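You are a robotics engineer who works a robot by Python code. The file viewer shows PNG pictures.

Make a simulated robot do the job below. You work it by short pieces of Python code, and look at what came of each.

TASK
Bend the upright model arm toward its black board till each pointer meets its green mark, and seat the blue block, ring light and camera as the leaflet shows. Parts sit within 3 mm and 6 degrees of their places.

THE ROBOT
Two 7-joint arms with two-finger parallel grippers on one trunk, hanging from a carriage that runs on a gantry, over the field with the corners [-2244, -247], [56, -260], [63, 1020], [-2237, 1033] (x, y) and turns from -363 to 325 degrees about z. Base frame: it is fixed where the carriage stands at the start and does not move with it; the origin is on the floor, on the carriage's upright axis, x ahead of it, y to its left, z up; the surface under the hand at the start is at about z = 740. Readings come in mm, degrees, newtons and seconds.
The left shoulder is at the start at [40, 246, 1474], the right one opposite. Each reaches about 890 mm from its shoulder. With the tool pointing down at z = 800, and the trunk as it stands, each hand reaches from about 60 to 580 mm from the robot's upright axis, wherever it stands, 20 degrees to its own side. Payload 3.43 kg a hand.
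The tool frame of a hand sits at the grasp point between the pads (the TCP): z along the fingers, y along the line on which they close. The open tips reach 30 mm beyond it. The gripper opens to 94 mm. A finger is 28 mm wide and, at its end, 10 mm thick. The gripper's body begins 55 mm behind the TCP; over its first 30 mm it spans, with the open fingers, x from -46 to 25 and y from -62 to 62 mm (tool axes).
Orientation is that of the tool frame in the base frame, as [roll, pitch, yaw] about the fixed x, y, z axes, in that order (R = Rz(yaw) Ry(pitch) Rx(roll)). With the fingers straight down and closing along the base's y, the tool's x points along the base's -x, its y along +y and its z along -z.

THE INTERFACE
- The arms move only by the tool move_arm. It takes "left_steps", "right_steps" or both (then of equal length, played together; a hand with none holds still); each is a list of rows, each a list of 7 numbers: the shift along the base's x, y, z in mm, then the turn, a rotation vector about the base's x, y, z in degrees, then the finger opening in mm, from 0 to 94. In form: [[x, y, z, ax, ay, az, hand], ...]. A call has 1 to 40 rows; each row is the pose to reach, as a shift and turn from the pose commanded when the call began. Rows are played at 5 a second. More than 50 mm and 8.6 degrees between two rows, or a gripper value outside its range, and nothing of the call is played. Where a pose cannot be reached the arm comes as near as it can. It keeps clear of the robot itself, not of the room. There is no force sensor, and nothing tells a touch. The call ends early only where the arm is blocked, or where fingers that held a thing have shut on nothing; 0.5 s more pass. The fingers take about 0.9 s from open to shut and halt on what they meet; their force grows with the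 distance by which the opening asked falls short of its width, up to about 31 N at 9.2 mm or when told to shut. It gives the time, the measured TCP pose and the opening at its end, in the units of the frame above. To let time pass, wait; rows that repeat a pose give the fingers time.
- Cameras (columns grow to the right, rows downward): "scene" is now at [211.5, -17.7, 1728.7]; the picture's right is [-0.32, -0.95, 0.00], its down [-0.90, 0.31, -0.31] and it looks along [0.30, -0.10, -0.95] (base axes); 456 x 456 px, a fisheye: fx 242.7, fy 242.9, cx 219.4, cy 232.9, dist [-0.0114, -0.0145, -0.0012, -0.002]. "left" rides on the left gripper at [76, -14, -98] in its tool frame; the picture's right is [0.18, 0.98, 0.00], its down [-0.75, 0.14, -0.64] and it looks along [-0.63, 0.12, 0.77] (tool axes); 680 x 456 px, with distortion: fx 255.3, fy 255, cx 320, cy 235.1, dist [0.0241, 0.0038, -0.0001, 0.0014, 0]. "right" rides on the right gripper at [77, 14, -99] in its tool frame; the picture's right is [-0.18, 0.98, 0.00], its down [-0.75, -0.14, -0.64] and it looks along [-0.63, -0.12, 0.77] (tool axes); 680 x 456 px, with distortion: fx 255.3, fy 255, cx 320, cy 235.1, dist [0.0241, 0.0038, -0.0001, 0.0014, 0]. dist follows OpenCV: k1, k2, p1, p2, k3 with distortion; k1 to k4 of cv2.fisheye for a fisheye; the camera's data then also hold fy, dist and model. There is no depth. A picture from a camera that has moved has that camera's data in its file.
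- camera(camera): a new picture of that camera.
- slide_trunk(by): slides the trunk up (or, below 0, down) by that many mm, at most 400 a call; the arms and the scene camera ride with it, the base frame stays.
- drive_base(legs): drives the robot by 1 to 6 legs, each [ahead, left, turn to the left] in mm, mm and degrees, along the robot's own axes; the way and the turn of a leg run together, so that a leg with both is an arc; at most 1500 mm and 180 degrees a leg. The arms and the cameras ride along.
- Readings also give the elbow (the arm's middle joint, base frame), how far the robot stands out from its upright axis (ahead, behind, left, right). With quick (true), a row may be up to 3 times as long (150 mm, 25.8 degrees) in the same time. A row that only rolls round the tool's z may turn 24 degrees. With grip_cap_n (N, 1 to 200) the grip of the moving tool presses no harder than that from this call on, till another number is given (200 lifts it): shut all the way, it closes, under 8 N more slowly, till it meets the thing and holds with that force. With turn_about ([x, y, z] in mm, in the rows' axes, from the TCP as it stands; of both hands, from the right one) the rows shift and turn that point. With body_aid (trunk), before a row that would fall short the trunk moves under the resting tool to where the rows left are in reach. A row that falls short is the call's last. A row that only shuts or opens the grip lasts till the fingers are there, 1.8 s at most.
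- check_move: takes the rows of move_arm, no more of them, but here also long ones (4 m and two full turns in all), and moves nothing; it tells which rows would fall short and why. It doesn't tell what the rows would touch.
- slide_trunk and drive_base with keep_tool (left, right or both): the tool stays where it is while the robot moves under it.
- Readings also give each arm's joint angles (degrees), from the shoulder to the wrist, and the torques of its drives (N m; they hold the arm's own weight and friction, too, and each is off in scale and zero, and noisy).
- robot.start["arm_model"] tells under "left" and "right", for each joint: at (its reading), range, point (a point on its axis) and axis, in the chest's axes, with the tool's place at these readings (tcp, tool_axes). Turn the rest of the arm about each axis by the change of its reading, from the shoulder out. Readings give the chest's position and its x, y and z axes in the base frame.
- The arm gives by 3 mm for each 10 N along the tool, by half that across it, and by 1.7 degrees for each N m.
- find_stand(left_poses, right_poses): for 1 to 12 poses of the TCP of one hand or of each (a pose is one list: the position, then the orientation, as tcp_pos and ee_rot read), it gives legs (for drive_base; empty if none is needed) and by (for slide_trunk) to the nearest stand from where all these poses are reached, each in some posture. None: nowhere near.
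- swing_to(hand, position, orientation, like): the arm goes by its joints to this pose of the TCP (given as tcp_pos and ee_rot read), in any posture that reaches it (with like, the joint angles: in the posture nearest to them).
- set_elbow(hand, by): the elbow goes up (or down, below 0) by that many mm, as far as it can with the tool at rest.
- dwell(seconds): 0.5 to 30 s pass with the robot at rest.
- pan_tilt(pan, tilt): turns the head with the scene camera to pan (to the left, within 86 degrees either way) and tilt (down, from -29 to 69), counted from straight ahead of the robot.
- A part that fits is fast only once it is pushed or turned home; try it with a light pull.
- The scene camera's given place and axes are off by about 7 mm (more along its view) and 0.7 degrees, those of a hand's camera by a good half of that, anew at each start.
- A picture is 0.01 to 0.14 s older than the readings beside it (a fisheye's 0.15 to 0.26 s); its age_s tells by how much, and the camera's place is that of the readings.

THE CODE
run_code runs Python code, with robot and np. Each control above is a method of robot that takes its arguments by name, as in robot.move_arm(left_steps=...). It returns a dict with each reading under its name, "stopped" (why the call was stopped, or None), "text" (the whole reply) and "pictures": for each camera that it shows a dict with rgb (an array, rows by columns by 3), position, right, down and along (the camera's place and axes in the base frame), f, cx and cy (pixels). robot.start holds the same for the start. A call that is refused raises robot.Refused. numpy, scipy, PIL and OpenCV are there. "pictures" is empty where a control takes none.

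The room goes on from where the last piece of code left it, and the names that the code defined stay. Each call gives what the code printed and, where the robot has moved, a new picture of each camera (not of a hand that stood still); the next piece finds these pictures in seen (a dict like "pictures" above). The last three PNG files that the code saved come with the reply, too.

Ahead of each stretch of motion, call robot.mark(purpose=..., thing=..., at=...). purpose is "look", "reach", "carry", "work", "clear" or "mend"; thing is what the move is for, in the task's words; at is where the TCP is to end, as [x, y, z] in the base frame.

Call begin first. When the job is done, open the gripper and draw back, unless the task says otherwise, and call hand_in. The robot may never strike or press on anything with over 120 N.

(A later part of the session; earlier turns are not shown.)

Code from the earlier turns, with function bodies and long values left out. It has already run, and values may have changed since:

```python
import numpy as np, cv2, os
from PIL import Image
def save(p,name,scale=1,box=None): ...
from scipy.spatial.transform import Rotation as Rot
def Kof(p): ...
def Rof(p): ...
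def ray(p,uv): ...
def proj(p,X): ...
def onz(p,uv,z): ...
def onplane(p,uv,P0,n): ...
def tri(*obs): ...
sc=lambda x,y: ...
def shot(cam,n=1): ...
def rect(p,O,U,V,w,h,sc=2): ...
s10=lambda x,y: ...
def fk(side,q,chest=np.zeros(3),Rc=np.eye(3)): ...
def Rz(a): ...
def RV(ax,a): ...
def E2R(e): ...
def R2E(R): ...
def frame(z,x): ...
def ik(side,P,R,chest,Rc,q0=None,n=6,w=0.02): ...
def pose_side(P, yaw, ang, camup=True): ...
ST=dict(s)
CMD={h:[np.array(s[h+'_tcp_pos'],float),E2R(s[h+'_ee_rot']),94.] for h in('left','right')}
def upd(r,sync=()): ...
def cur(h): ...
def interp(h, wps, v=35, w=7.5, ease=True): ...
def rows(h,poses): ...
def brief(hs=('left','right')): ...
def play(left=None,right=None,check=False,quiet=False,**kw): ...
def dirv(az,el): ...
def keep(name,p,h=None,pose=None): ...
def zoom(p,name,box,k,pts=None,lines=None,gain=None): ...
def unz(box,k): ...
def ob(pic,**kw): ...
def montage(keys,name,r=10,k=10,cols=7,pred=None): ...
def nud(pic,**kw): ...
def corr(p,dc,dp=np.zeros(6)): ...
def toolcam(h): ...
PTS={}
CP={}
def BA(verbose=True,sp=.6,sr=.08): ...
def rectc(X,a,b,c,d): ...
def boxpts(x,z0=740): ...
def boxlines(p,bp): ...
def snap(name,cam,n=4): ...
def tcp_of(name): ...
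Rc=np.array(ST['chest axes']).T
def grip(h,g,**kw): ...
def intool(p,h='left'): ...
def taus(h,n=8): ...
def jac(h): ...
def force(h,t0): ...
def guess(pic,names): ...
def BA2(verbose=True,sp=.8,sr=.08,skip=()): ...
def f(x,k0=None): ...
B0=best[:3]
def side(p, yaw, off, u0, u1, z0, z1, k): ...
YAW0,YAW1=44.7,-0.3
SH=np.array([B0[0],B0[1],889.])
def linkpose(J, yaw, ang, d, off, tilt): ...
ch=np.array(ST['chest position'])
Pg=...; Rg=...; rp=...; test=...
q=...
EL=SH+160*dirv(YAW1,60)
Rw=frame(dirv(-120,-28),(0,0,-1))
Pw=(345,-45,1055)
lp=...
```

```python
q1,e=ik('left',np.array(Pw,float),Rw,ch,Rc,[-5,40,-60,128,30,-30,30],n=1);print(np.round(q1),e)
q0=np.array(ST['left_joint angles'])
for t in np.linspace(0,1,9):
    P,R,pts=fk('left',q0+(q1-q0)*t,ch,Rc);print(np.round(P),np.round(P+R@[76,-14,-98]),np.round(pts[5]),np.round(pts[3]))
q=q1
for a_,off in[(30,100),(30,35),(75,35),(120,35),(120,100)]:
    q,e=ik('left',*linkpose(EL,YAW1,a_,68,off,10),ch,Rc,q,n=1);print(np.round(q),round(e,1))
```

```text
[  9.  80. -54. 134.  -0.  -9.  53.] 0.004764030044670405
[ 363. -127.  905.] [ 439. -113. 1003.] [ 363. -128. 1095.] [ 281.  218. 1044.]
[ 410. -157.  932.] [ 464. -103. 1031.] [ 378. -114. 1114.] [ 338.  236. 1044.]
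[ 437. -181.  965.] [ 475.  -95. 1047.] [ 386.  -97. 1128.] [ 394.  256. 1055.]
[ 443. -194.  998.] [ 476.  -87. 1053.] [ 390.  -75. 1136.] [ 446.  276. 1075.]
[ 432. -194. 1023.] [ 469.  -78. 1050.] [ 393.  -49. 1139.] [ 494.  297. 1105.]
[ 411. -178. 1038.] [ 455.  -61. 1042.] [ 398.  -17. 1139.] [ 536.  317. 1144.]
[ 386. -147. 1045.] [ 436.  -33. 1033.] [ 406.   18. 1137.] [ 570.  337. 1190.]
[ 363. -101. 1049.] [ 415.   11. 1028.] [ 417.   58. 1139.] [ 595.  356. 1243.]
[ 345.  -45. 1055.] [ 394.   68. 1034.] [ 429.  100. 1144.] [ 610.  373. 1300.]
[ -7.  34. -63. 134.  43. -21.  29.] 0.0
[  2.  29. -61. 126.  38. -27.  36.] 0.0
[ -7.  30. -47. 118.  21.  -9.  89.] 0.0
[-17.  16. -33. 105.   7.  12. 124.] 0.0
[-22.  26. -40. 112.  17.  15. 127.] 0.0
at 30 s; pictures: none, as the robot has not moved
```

```python
robot.mark(purpose='reach',thing='model arm',at=[345,-45,1055])
r=upd(robot.swing_to(hand='left',position=list(map(float,Pw)),orientation=list(map(float,R2E(Rw))),like=[-5,52,-52,132,20,-20,40]))
CMD['left'][:2]=[np.array(Pw,float),Rw];brief(['left'])
Pg,Rg=linkpose(SH,YAW0,0,68,13,10)
robot.mark(purpose='reach',thing='model arm',at=Pg.tolist())
r=play(right=interp('right',[(Pg-Rg[:,2]*60,Rg,78),(Pg,Rg,72)],v=22,w=6))
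pl=snap('L16','left');pr=snap('R7','right');snap('S4','scene')
save(np.hstack([side(pl,YAW0,9,-90,90,800,1320,2.4),side(pr,YAW0,9,-90,90,800,1320,2.4)]),'a.png')
```

```text
left [346.3, -44.9, 1055.9] [-179.8, 61.9, 60.1] grip 49.3 q [-7.8, 76.7, -33.8, 134.3, -5.8, -9.2, 51.7] tau [6.69, 10.56, 6.54, 6.44, 1.45, 0.69, -0.05] elbow [599.8, 390.3, 1278.0] err [1.3 0.1 0.9] [ 0.13  0.03 -0.08]
t 33.4 base [45.1, 238.4, -69.7] chest [45.4, 240.2, 1376.2] stopped None
right [77.1, -176.3, 955.1] [-179.5, 80.5, 135.0] grip 70.9 q [0.1, 44.1, -67.1, 111.6, 42.6, -6.8, 25.4] tau [7.35, 3.89, 2.08, 8.21, 0.71, 0.8, -0.18] elbow [-370.7, 30.9, 1116.2] err [-0.15 -0.25 -1.9 ] [-0.41 -0.29 -0.19]
t 36.1 base [45.2, 238.4, -69.7] chest [45.0, 240.2, 1377.4] stopped None
at 36 s; pictures: scene, right, left, a.png
```

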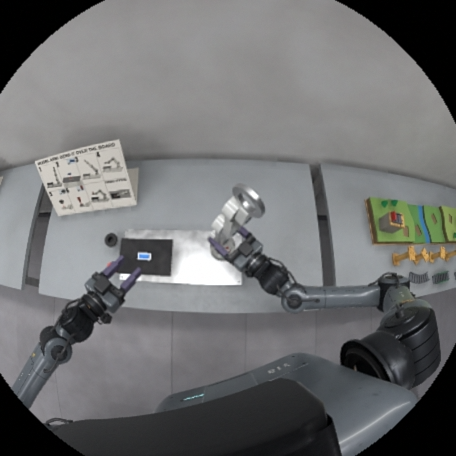

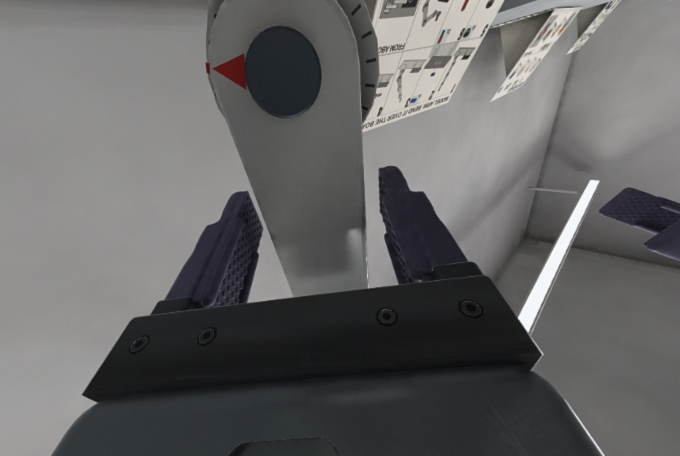

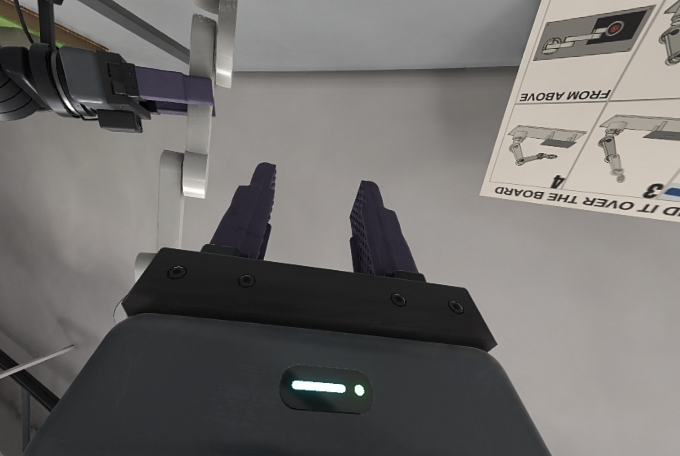

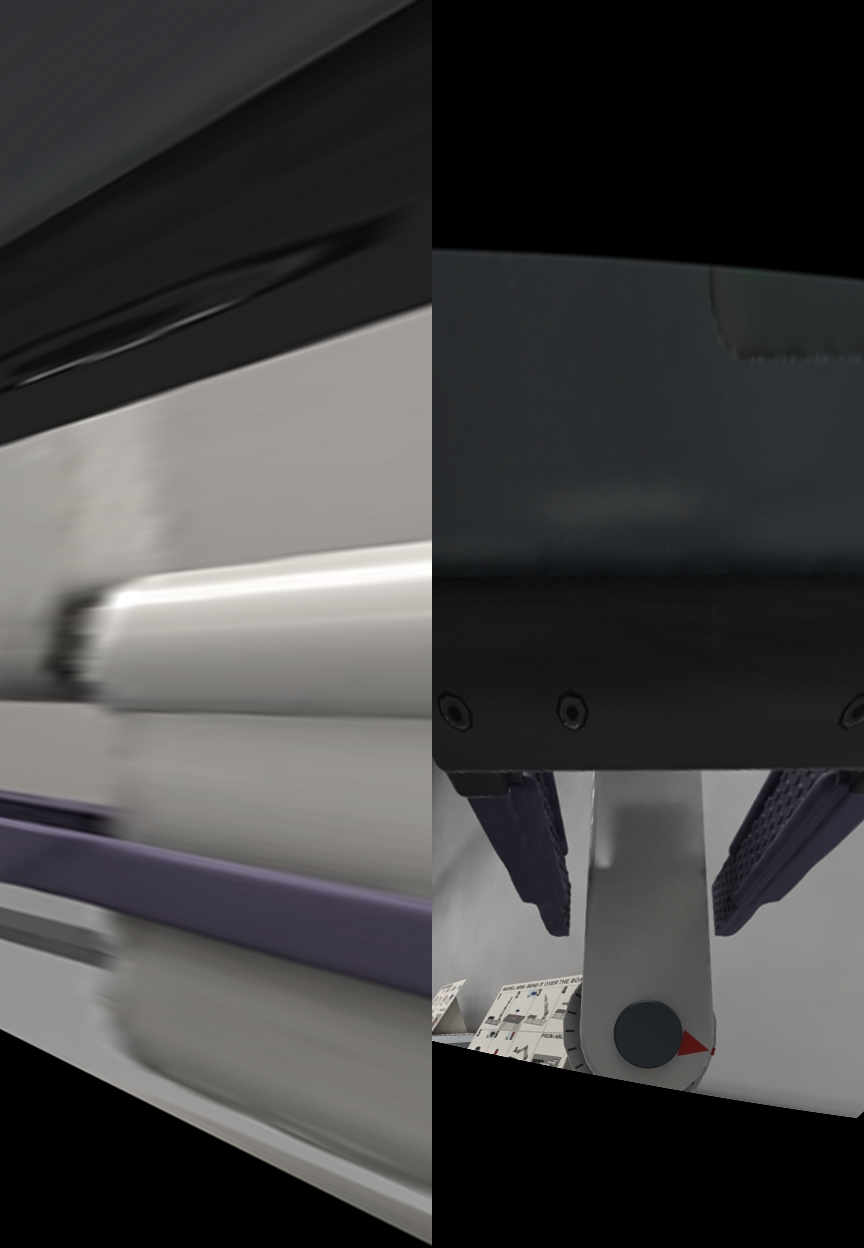

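```python
def front(p,yaw,off,n0,n1,z0,z1,k):
    n=dirv(yaw+90,0);fw=dirv(yaw,0)
    return rect(p,np.array([B0[0],B0[1],z1])+fw*off+n*n0,n,(0,0,-1),n1-n0,z1-z0,k)
save(front(pl,YAW0,0,-60,100,850,1250,3),'a.png')
robot.mark(purpose='work',thing='model arm',at=linkpose(SH,YAW1,0,68,13,10)[0].tolist())
r=grip('right',0,grip_cap_n=200);tr0=np.array(ST['right_joint torques'])
pr0=snap('R8','right')
r=play(right=[(*linkpose(SH,y,0,68,13,10),0) for y in np.linspace(YAW0,YAW1,13)[1:]])
pl=snap('L17','left');pr=snap('R9','right');ps=snap('S5','scene')
save(np.hstack([side(pl,YAW1,9,-90,90,800,1320,2.4),side(pr,YAW1,9,-90,90,800,1320,2.4)]),'b.png')
Image.fromarray(np.hstack([zoom(pr0,None,(190,0,420,300),3),zoom(pr,None,(190,0,420,300),3)])).save('c.png')
```

```text
right [76.9, -174.7, 955.9] [-180.0, 80.1, 134.4] grip 52.8 q [0.1, 44.2, -67.1, 111.8, 42.5, -7.2, 25.4] tau [7.87, 4.59, 3.28, 7.39, 1.16, 0.49, -0.24] elbow [-370.7, 30.9, 1116.2] err [-0.35  1.35 -1.1 ] [-0.07 -0.07 -0.3 ]
t 37.1 base [45.2, 238.4, -69.7] chest [45.0, 240.5, 1377.4] stopped None
right [84.7, -170.8, 955.7] [-178.5, 79.9, 92.1] grip 52.7 q [-11.1, 4.5, -54.9, 97.8, 74.6, -3.2, 0.2] tau [7.77, -6.76, -1.39, 9.04, -0.06, 1.44, -0.04] elbow [-189.8, 160.0, 1042.5] err [-1.76  1.49 -1.3 ] [0.1  0.26 0.92]
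t 40.0 base [45.1, 238.4, -69.7] chest [45.2, 240.0, 1377.8] stopped None
at 40 s; pictures: scene, right, a.png, b.png, c.png
```

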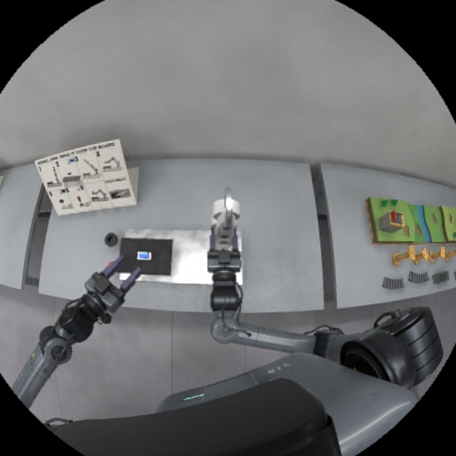

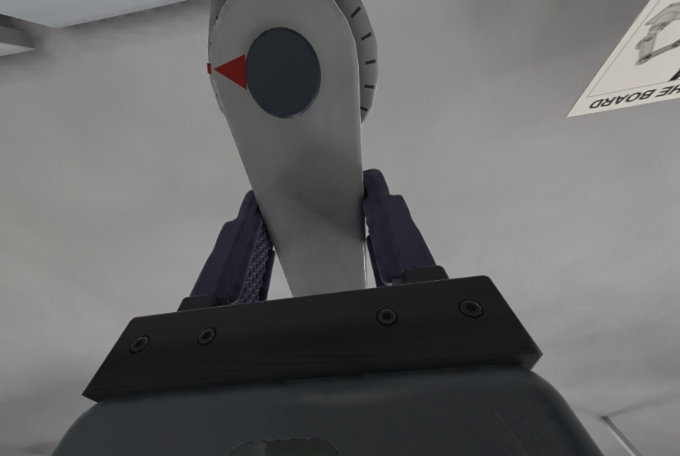

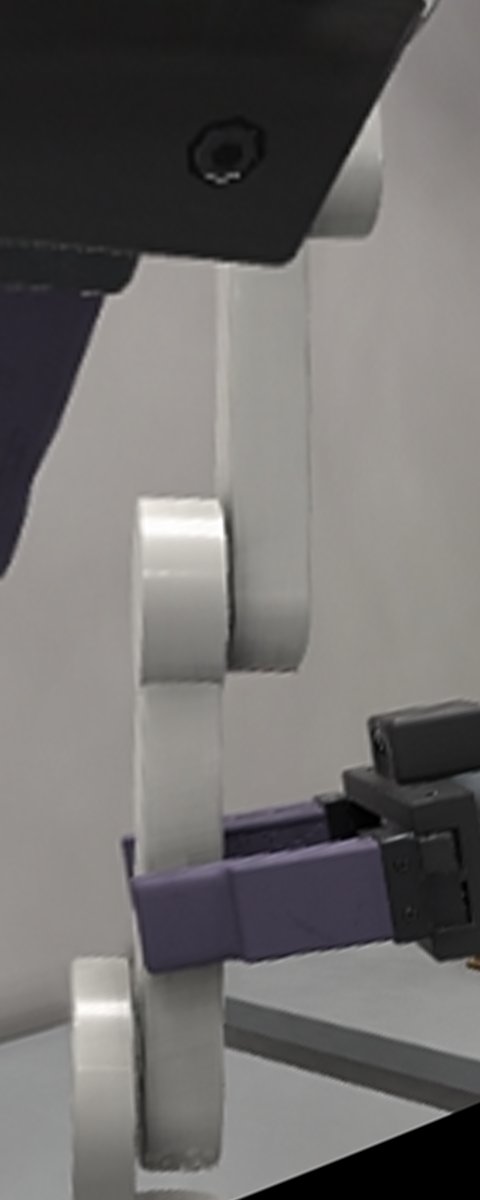

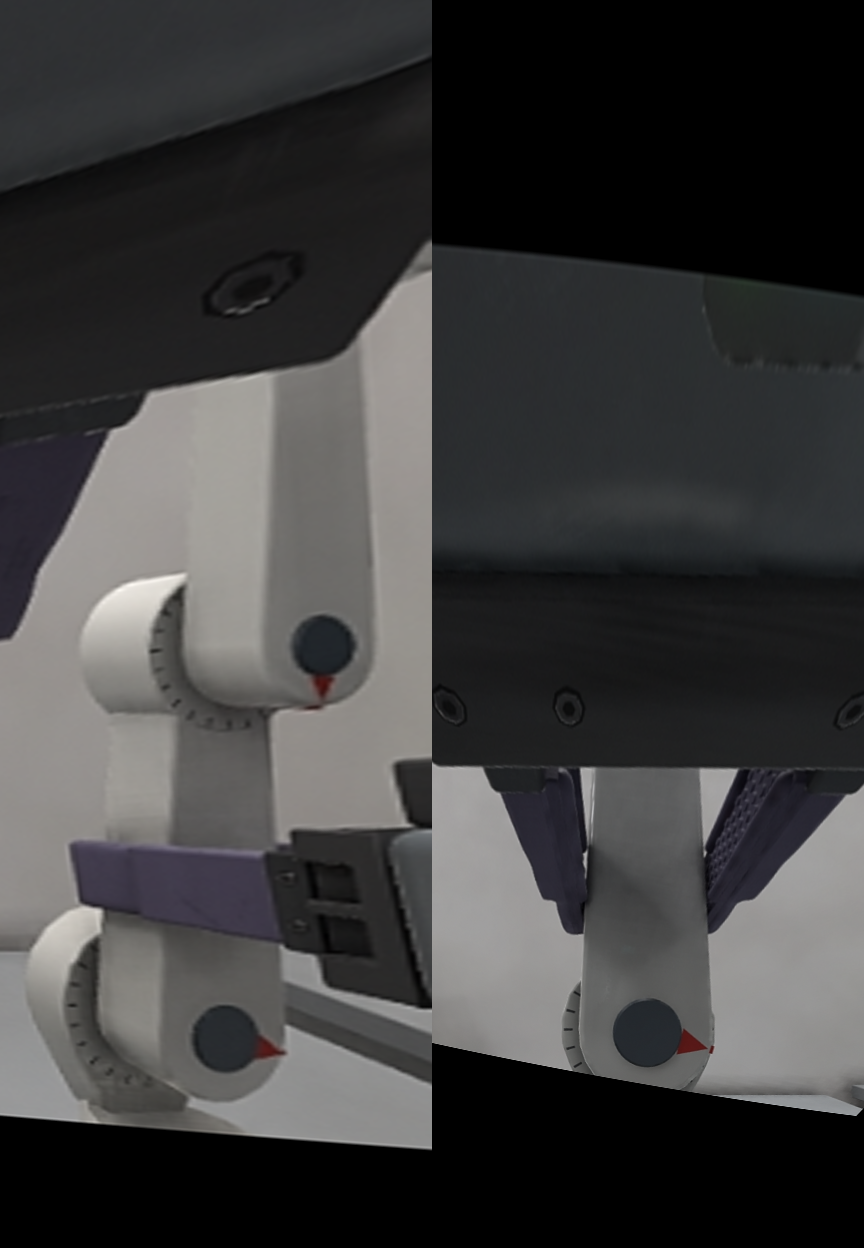

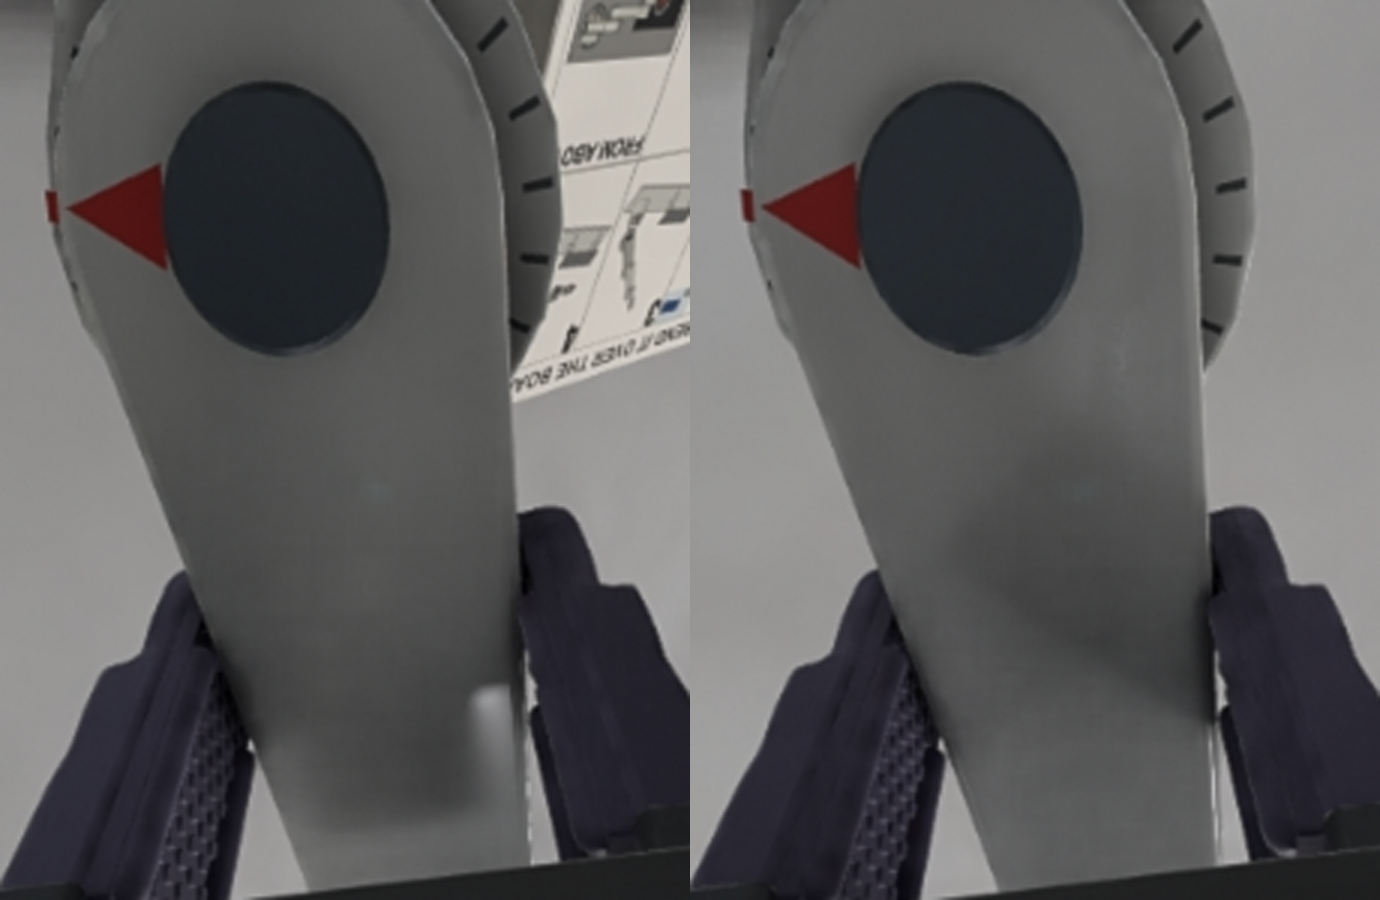

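```python
robot.mark(purpose='work',thing='model arm',at=linkpose(SH,YAW1,30,68,13,10)[0].tolist())
r=play(right=[(*linkpose(SH,-1.5,0,68,13,10),0)]+[(*linkpose(SH,y,a_,68,13,10),0) for y,a_ in zip(np.r_[-1.5,-1.4,np.full(8,-1.2)],np.linspace(0,30.5,11)[1:])])
print('force',force('right',tr0))
pl=snap('L18','left');pr=snap('R10','right');ps=snap('S6','scene')
print('hand turn',Rot.from_matrix(Rof(CP['R10'])@Rof(CP['R8']).T@Rz(YAW0)).as_euler('ZYX',degrees=True))
save(side(pl,YAW1,13,-50,250,830,1260,3),'a.png')
save(np.hstack([side(CP[n],y,-14,-45,45,850,940,8) for n,y in(('R8',YAW0),('R10',YAW1))]),'b.png')
Image.fromarray(np.hstack([zoom(pr0,None,(190,0,420,300),3),zoom(pr,None,(190,0,420,300),3)])).save('c.png')
```

```text
right [115.5, -171.4, 948.3] [-106.2, 59.8, 159.6] grip 52.9 q [-10.4, -8.2, -49.4, 86.0, 75.8, 5.9, -28.0] tau [7.83, -11.48, -4.95, 5.88, -3.28, -0.31, -1.09] elbow [-117.7, 178.7, 1047.6] err [-5.67  1.62  0.71] [-0.72 -1.6  -0.23]
t 42.5 base [45.1, 238.5, -69.7] chest [43.7, 241.0, 1377.8] stopped None
force [19.1  10.64 -1.05]
hand turn [-1.38 28.92 -0.49]
at 43 s; pictures: scene, right, a.png, b.png, c.png
```

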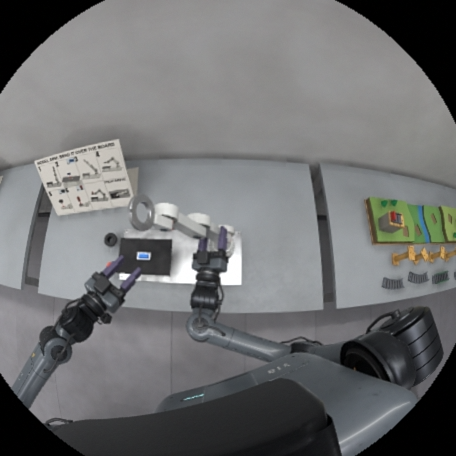

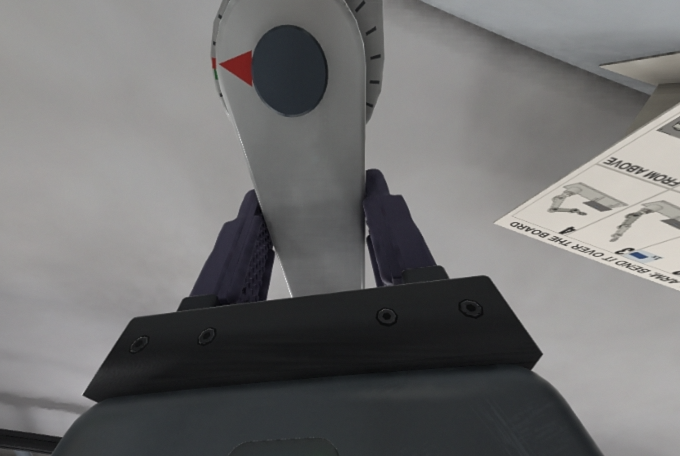

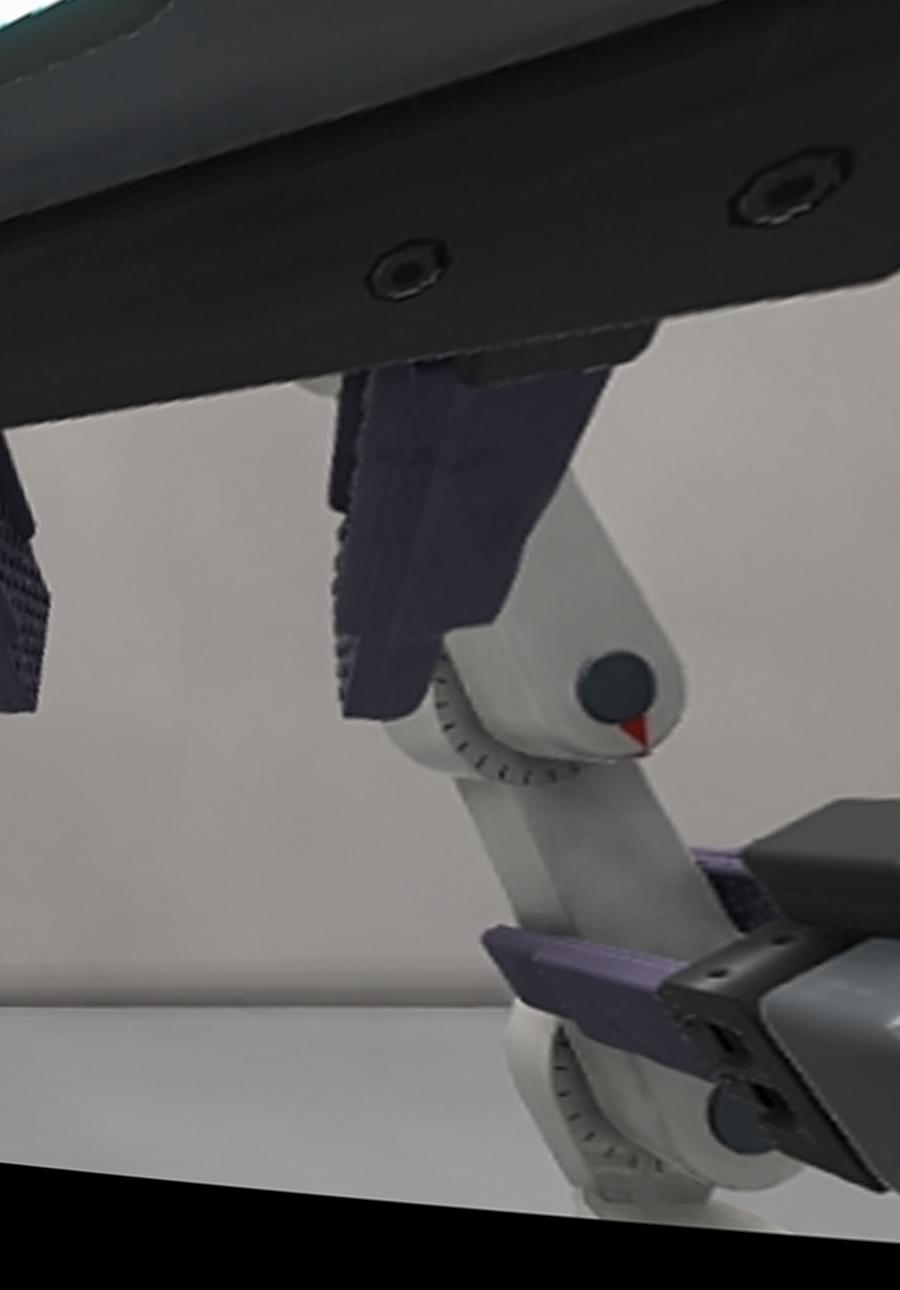

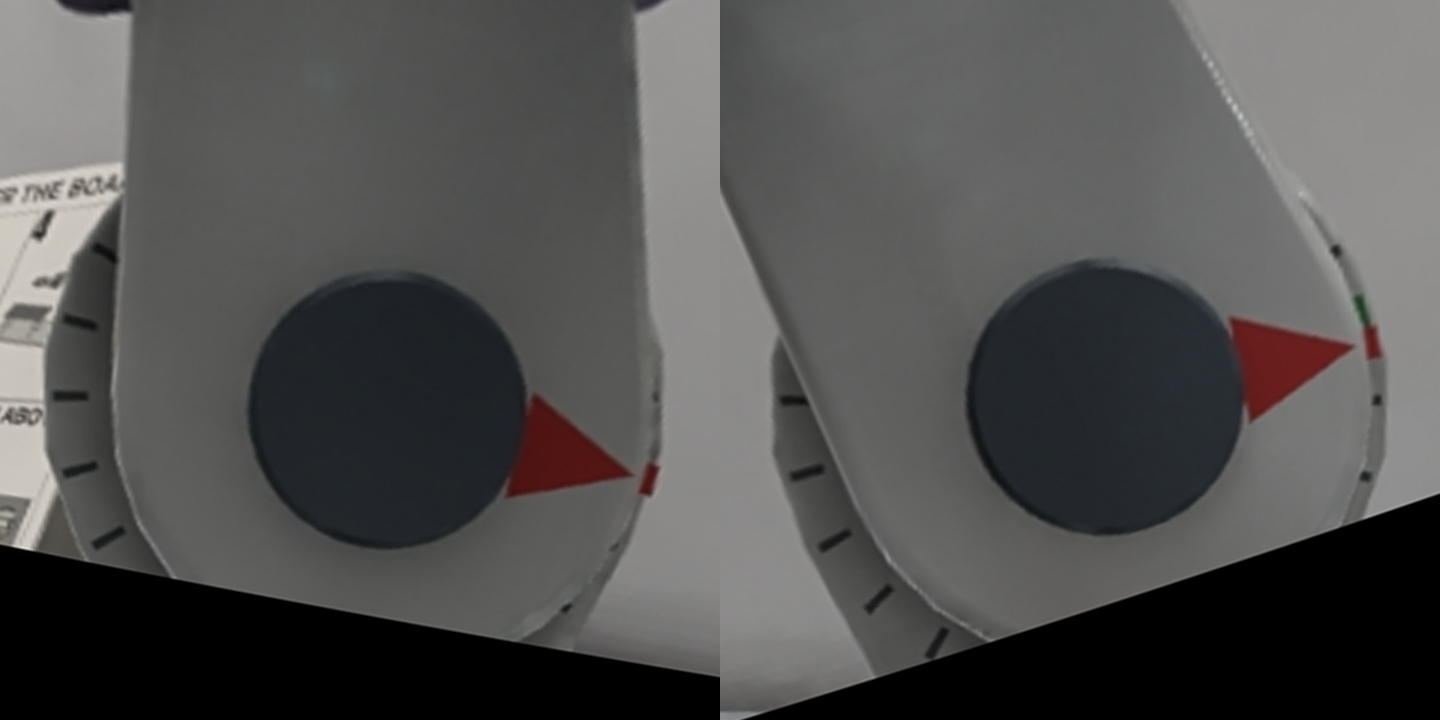

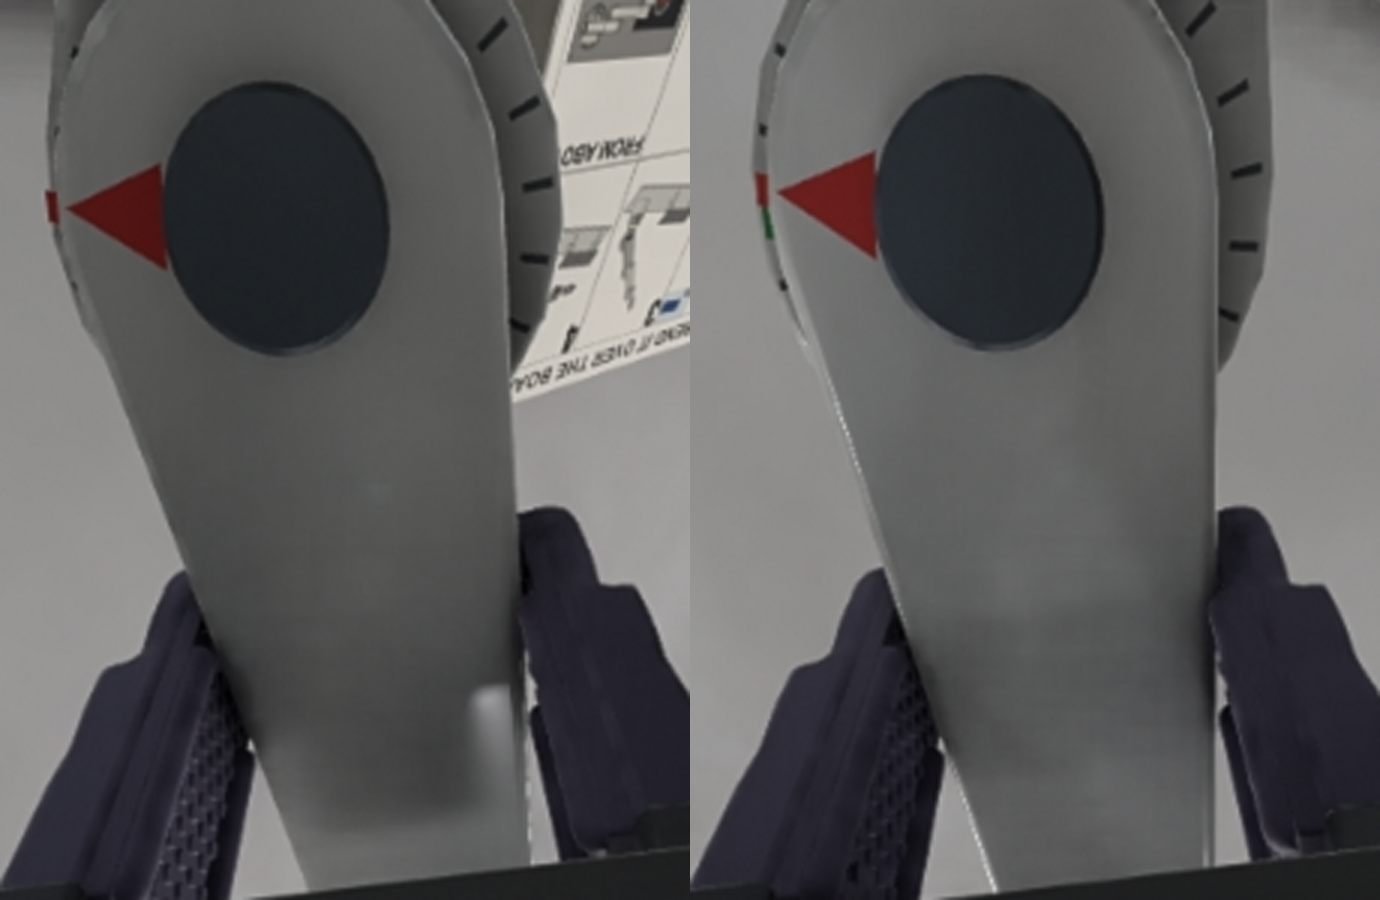

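```python
def dial(p,yaw,off,u,z,r=34,k=8):
    im=side(p,yaw,off,u-r,u+r,z-r,z+r,k);f=im.astype(float)
    red=((f[...,0]-(f[...,1]+f[...,2])/2)>0.42*f[...,0])&(f[...,0]>50)
    g=cv2.GaussianBlur(f,(0,0),1.5)
    capv=np.median(g[int((r-4)*k):int((r+4)*k),int((r-4)*k):int((r+4)*k)].reshape(-1,3),0)
    yy,xx=np.mgrid[:im.shape[0],:im.shape[1]];rr=np.hypot(xx/k-r,yy/k-r)
    lv=np.median(g[(rr>16)&(rr<19)][:,0])
    cap=(g[...,0]<(capv[0]+lv)/2)&~red
    n,lab=cv2.connectedComponents(cv2.morphologyEx(cap.astype(np.uint8),cv2.MORPH_OPEN,cv2.getStructuringElement(cv2.MORPH_ELLIPSE,(41,41))));m=lab==lab[int(r*k),int(r*k)]
    c=np.array([xx[m].mean(),yy[m].mean()])
    n,lab,st,cen=cv2.connectedComponentsWithStats(cv2.morphologyEx(red.astype(np.uint8),cv2.MORPH_OPEN,np.ones((5,5))));t=cen[1+np.argmax(st[1:,4])] if n>1 else c
    im=im.copy();cv2.line(im,tuple(np.int32(c).tolist()),tuple(np.int32(c+(t-c)*2).tolist()),(255,255,0),1,cv2.LINE_AA)
    cv2.circle(im,tuple(np.int32(c).tolist()),int(np.sqrt(m.sum()/np.pi)),(255,255,0),1,cv2.LINE_AA)
    return dict(u=round(u+r-c[0]/k,2),z=round(z+r-c[1]/k,2),rcap=round(np.sqrt(m.sum()/np.pi)/k,2),ang=round(np.degrees(np.arctan2(c[1]-t[1],t[0]-c[0])),2)),im
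def show(d): print({k:float(v) for k,v in d.items()})
for n,y in(('R4',YAW0),('R3',YAW0),('R8',YAW0),('R9',YAW1),('R10',YAW1)): print(n,end=' ');show(dial(CP[n],y,11.5,0,889)[0])
r=play(right=[(*linkpose(SH,-0.8,a_,68,13,10),0) for a_ in(32.2,33.8)])
pl=snap('L19','left');pr=snap('R11','right');ps=snap('S7','scene')
d_,im=dial(pr,YAW1,11.5,0,889);show(d_)
print('hand turn',Rot.from_matrix(Rof(pr)@Rof(CP['R8']).T@Rz(YAW0)).as_euler('ZYX',degrees=True))
save(np.hstack([im,side(pr,YAW1,-15,-45,23,855,923,8)]),'a.png')
d1,i1=dial(CP['L17'],YAW1+1.2,39,0,1051.5);show(d1)
d2,i2=dial(pl,YAW1,39,81,1030);show(d2)
save(np.hstack([i1,i2]),'b.png')
zoom(ps,'c.png',(115,180,255,290),8)
```

```text
R4 {'u': 0.07, 'z': 888.8, 'rcap': 13.91, 'ang': -13.92}
R3 {'u': 0.01, 'z': 889.2, 'rcap': 13.83, 'ang': -14.24}
R8 {'u': 0.51, 'z': 890.24, 'rcap': 14.19, 'ang': -14.68}
R9 {'u': 0.74, 'z': 889.9, 'rcap': 14.02, 'ang': -14.44}
R10 {'u': 0.91, 'z': 889.78, 'rcap': 14.02, 'ang': 12.14}
right [119.9, -171.5, 947.1] [-104.1, 56.7, 161.6] grip 52.9 q [-8.8, -8.0, -51.1, 84.1, 77.9, 5.0, -29.8] tau [7.31, -11.4, -5.09, 5.51, -3.26, -0.46, -1.15] elbow [-116.5, 174.0, 1046.7] err [-4.5   1.32  1.59] [-0.8  -1.61 -0.38]
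t 43.2 base [45.1, 238.4, -69.7] chest [43.8, 240.6, 1377.8] stopped None
{'u': -0.88, 'z': 889.03, 'rcap': 14.09, 'ang': 15.53}
hand turn [-1.24 32.19 -0.49]
{'u': -1.94, 'z': 1048.96, 'rcap': 11.63, 'ang': -90.9}
{'u': 79.9, 'z': 1027.0, 'rcap': 11.44, 'ang': -60.09}
at 43 s; pictures: scene, right, a.png, b.png, c.png
```

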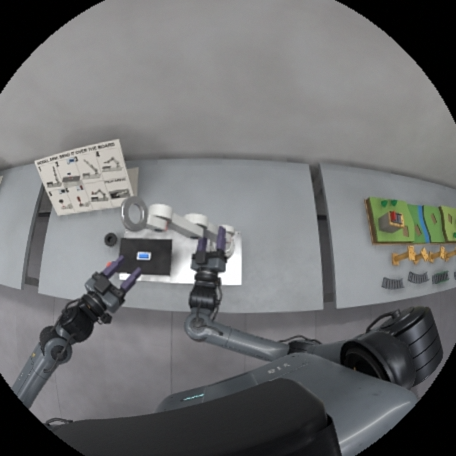

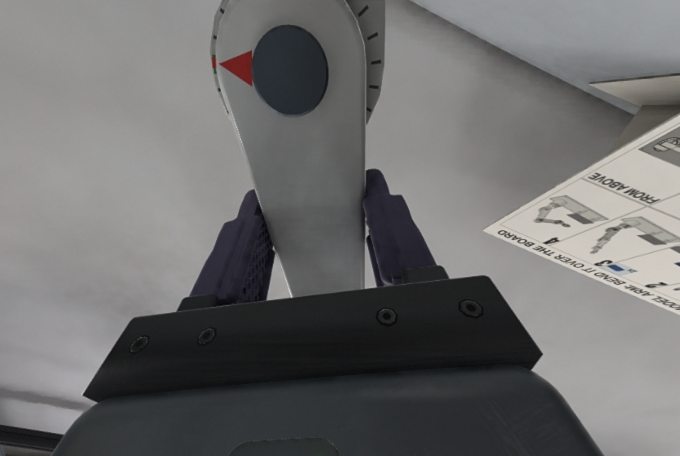

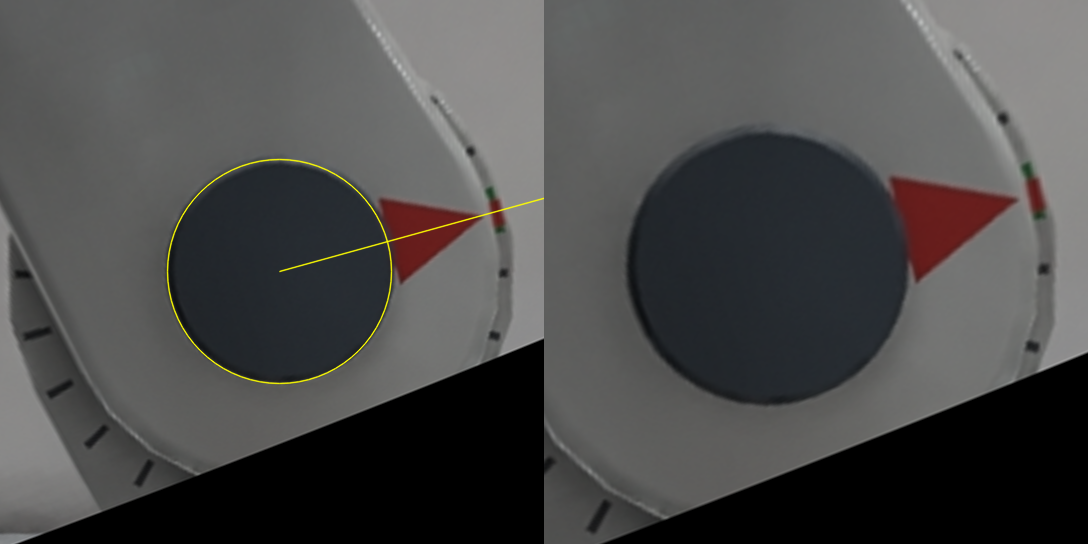

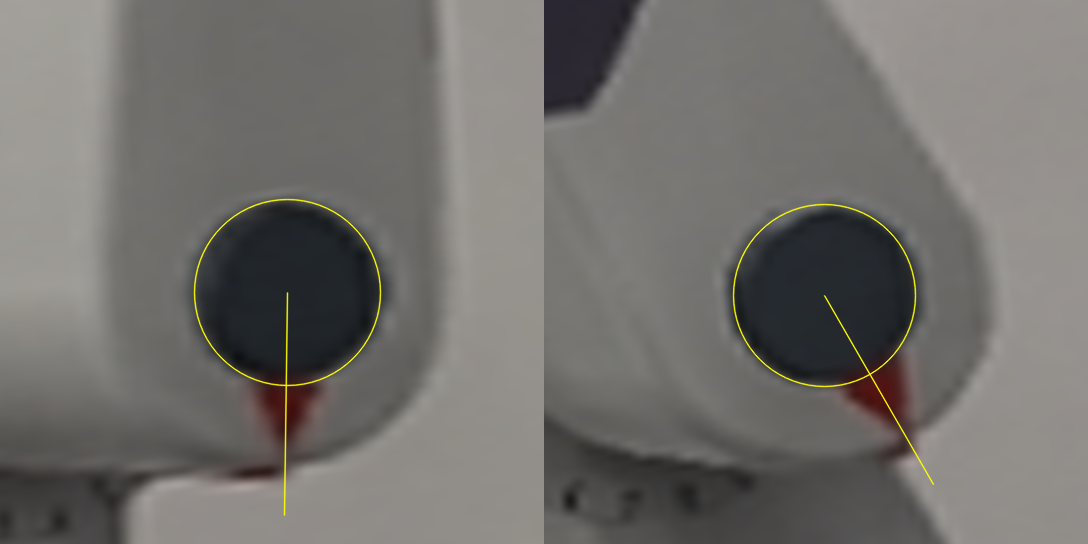

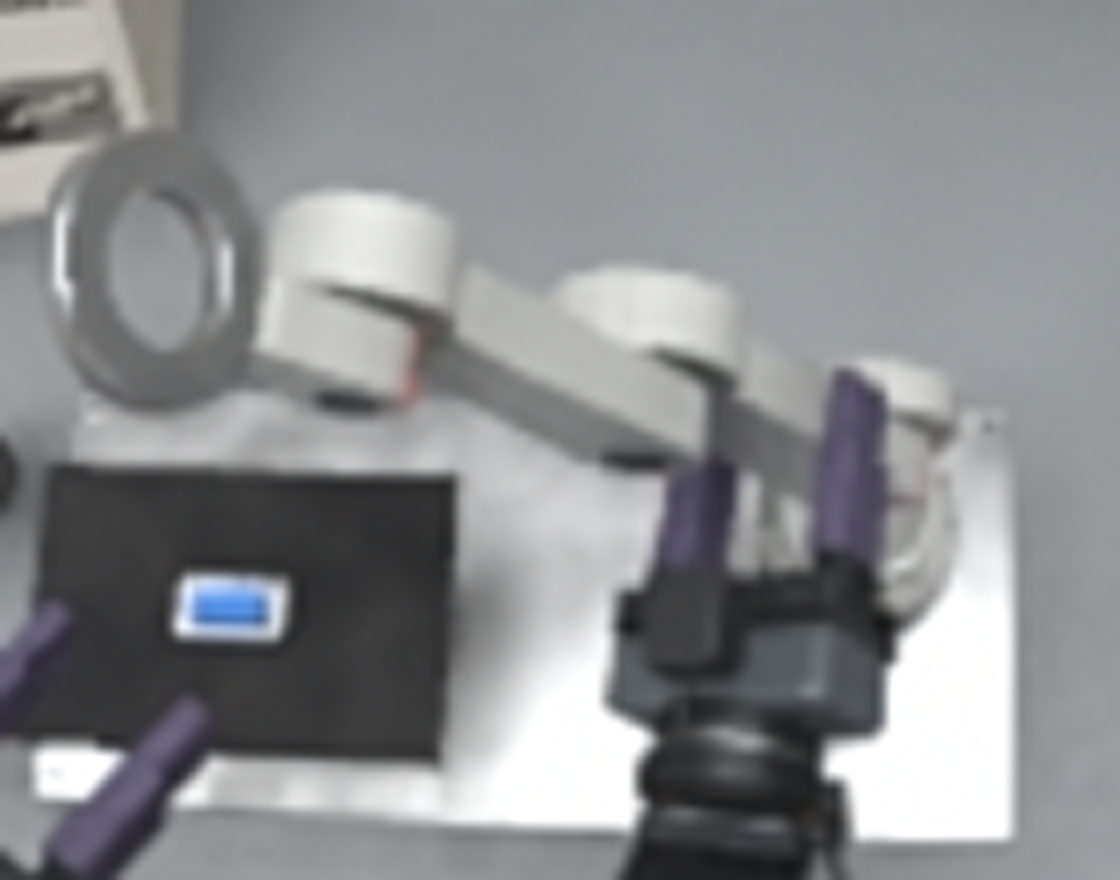

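```python
P1=linkpose(SH,-0.6,30.5,68,13,10)[0];R1_=linkpose(SH,-0.8,32.2,68,13,10)[1]
Pv2=np.array([25,-50,990.]);Rv2=frame(dirv(-58,-42),(0,0,-1))
robot.mark(purpose='clear',thing='model arm',at=Pv2.tolist())
r=play(right=[(P1,R1_,0),(P1,R1_,78)])
rp=interp('right',[(P1-R1_[:,2]*45,R1_,80),(Pv2,Rv2,94)],v=22,w=7)
r=play(right=rp)
pr=snap('R12','right');pl=snap('L20','left')
def top(p,z,c=None,r=55,k=6):
    c=B0 if c is None else c
    return rect(p,(c[0]+r,c[1]-r,z),(-1,0,0),(0,1,0),2*r,2*r,k)
save(np.hstack([top(pr,810),top(pr,839.2)]),'a.png')
save(side(pr,YAW1,12,-50,180,830,1120,4),'b.png')
```

```text
right [122.1, -173.4, 947.8] [-105.0, 56.5, 161.4] grip 77.9 q [-9.7, -8.2, -49.9, 85.1, 76.2, 5.3, -30.9] tau [6.35, -9.89, -3.92, 8.44, -0.25, 0.81, -0.25] elbow [-116.9, 177.4, 1046.3] err [ 1.06 -0.75  0.21] [-0.24  0.02  0.16]
t 44.1 base [45.2, 238.4, -69.7] chest [45.9, 240.0, 1375.5] stopped None
right [24.7, -49.4, 989.1] [179.8, 48.1, 121.9] grip 93.9 q [-36.6, 25.0, -47.6, 140.6, 51.3, -39.4, -19.3] tau [-0.09, -0.91, -2.54, 8.74, -0.82, 0.61, -0.25] elbow [-346.8, 234.5, 1111.9] err [-0.3  0.6 -0.9] [-0.01 -0.17  0.05]
t 46.6 base [45.1, 238.4, -69.7] chest [45.9, 239.9, 1375.9] stopped None
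at 47 s; pictures: scene, right, a.png, b.png
```

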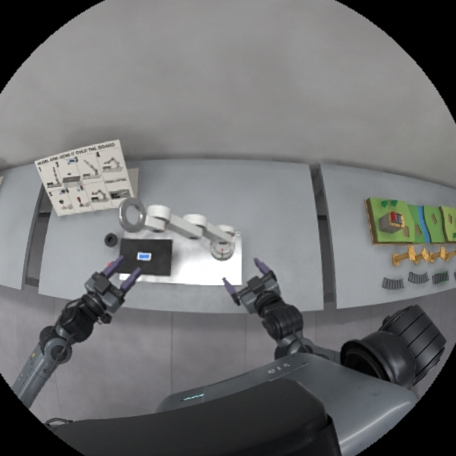

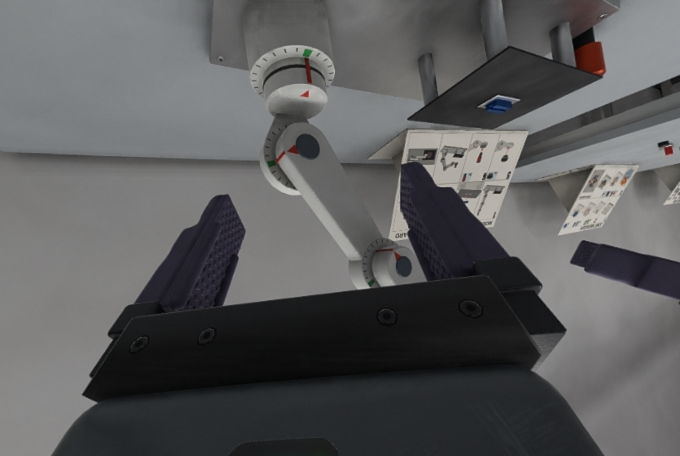

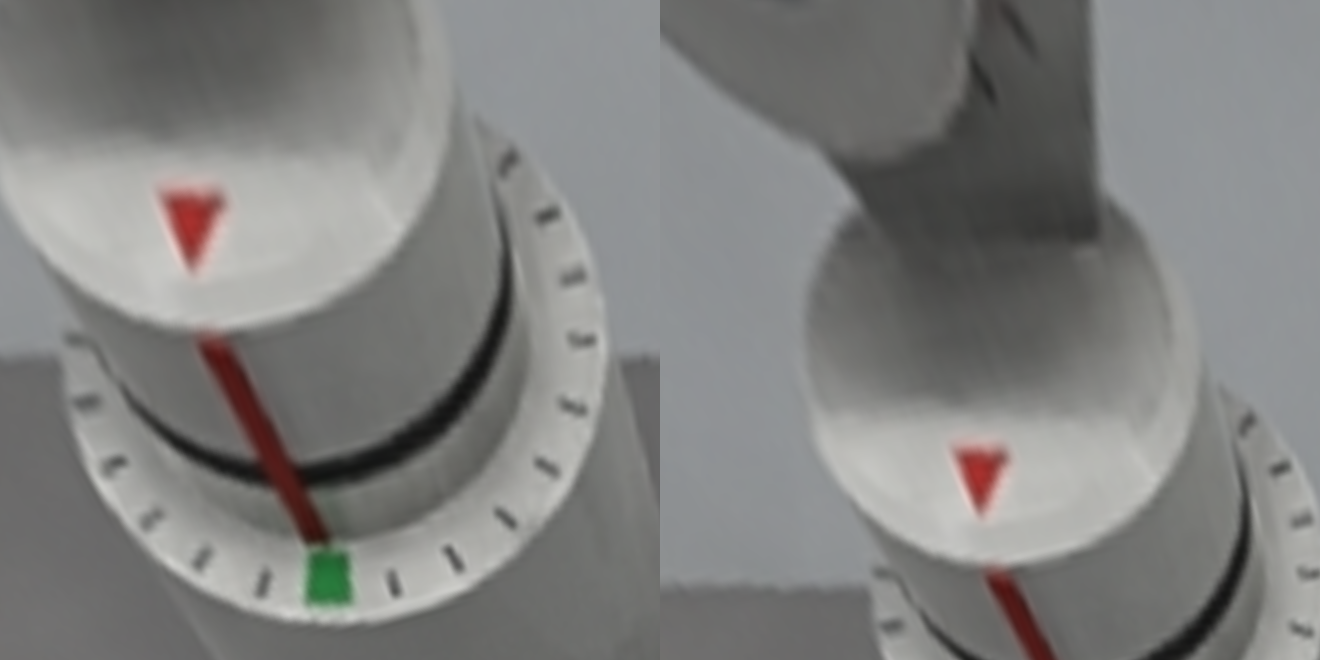

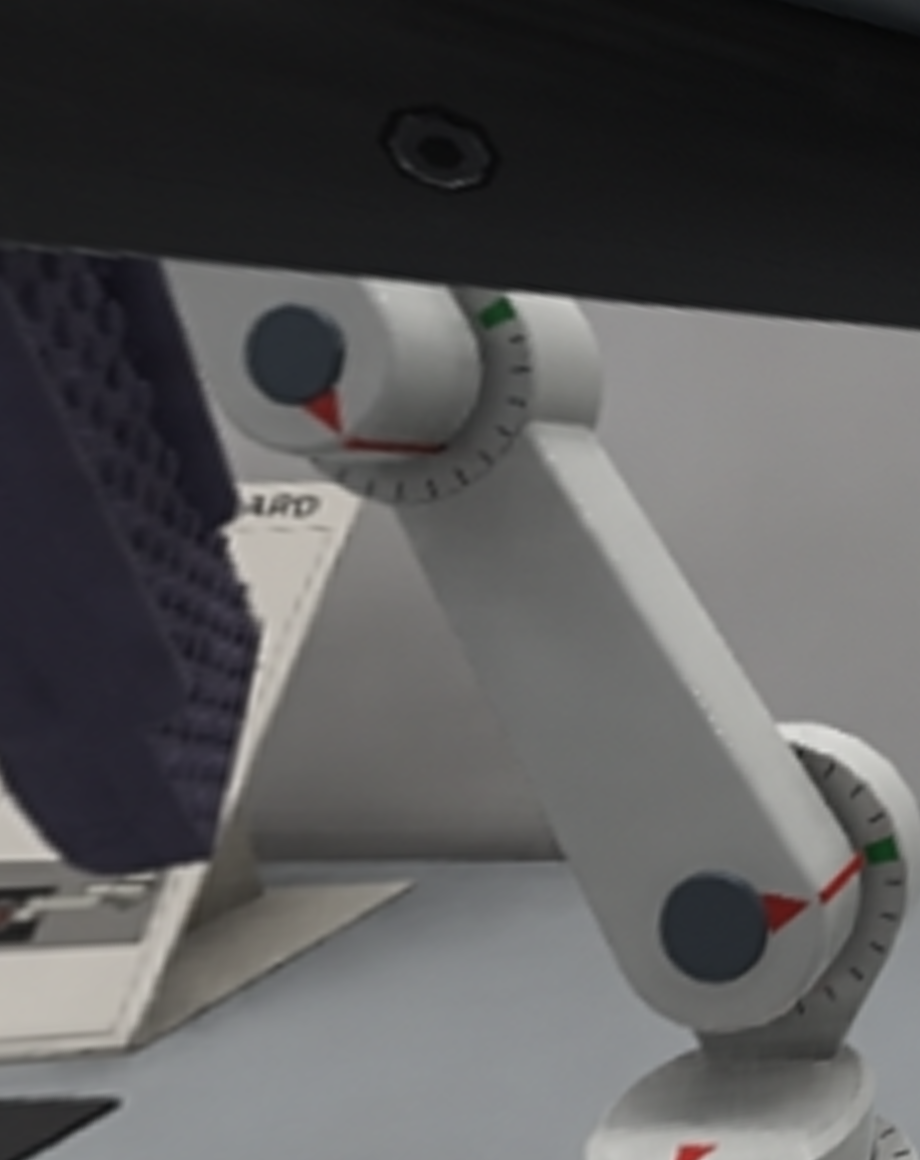

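```python
def W(yaw,u,off,z): return np.array([B0[0],B0[1],z])+dirv(yaw,0)*u+dirv(yaw+90,0)*off
def toW(X,yaw): d=X-[B0[0],B0[1],0];return np.array([d@dirv(yaw,0),d@dirv(yaw+90,0),d[2]])
def cappix(p,yaw,off,u,z):
    d_,im=dial(p,yaw,off,u,z);show(d_);return proj(p,W(yaw,d_['u'],off,d_['z']))
ps=snap('S8','scene',8)
uR=cappix(pr,-2.5,39,81,1028);uL=cappix(pl,-2.5,39,81,1028)
X,e=tri((pr,uR),(pl,uL));print(X,e,toW(X,YAW1))
uR1=cappix(pr,-2.5,11.5,0,889);uL1=cappix(pl,-2.5,11.5,0,889)
X,e=tri((pr,uR1),(pl,uL1));print(X,e,toW(X,YAW1))
ob('R12',capE=uR,capS=uR1);ob('L20',capE=uL,capS=uL1)
ks=guess('R12',['PD','SD','PB','BC','BB','BD','LTR','LBL','LBR','LTL'])+guess('L20',['LTR'])+guess('S8',['PA','PB','PC','BA','BC','BD','capE'])
montage(ks,'a.png')
save(side(pl,-2.5,39,-50,250,830,1260,3),'b.png')
zoom(ps,'c.png',(115,180,255,290),8)
```

```text
{'u': 82.8, 'z': 1027.79, 'rcap': 11.49, 'ang': -59.52}
{'u': 77.32, 'z': 1026.79, 'rcap': 11.37, 'ang': -59.77}
[ 168.1  -147.   1027.11] [0.2, 0.2] [  81.51   38.72 1027.11]
{'u': 1.44, 'z': 887.76, 'rcap': 13.9, 'ang': 15.69}
{'u': -0.52, 'z': 888.44, 'rcap': 13.96, 'ang': 16.04}
[  87.64 -172.63  888.7 ] [0.4, 0.4] [  1.18  12.66 888.7 ]
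Traceback (most recent call last):
  File "code46", line 12, in <module>
    ks=guess('R12',['PD','SD','PB','BC','BB','BD','LTR','LBL','LBR','LTL'])+guess('L20',['LTR'])+guess('S8',['PA','PB','PC','BA','BC','BD','capE'])
       ~~~~~^^^^^^^^^^^^^^^^^^^^^^^^^^^^^^^^^^^^^^^^^^^^^^^^^^^^^^^^^^^^^^^
  File "code34", line 5, in guess
    if (pic,n) not in OBS: OBS[(pic,n)]=proj(CP[pic],PTS[n])
                                                     ~~~^^^
KeyError: 'LTL'
at 47 s; pictures: none, as the robot has not moved
```

```python
PTS['capE']=tri((pr,uR),(pl,uL))[0]
ks=guess('R12',['PD','SD','PB','BC','BB','BD','LTR','LBL','LBR'])+guess('L20',['LTR'])+guess('S8',['PA','PB','PC','BA','BC','BD','capE','LTR'])
montage(ks,'a.png')
save(side(pl,-2.5,41,-50,250,830,1260,3),'b.png')
zoom(ps,'c.png',(115,180,255,290),8)
```

```text
at 47 s; pictures: a.png, b.png, c.png
```

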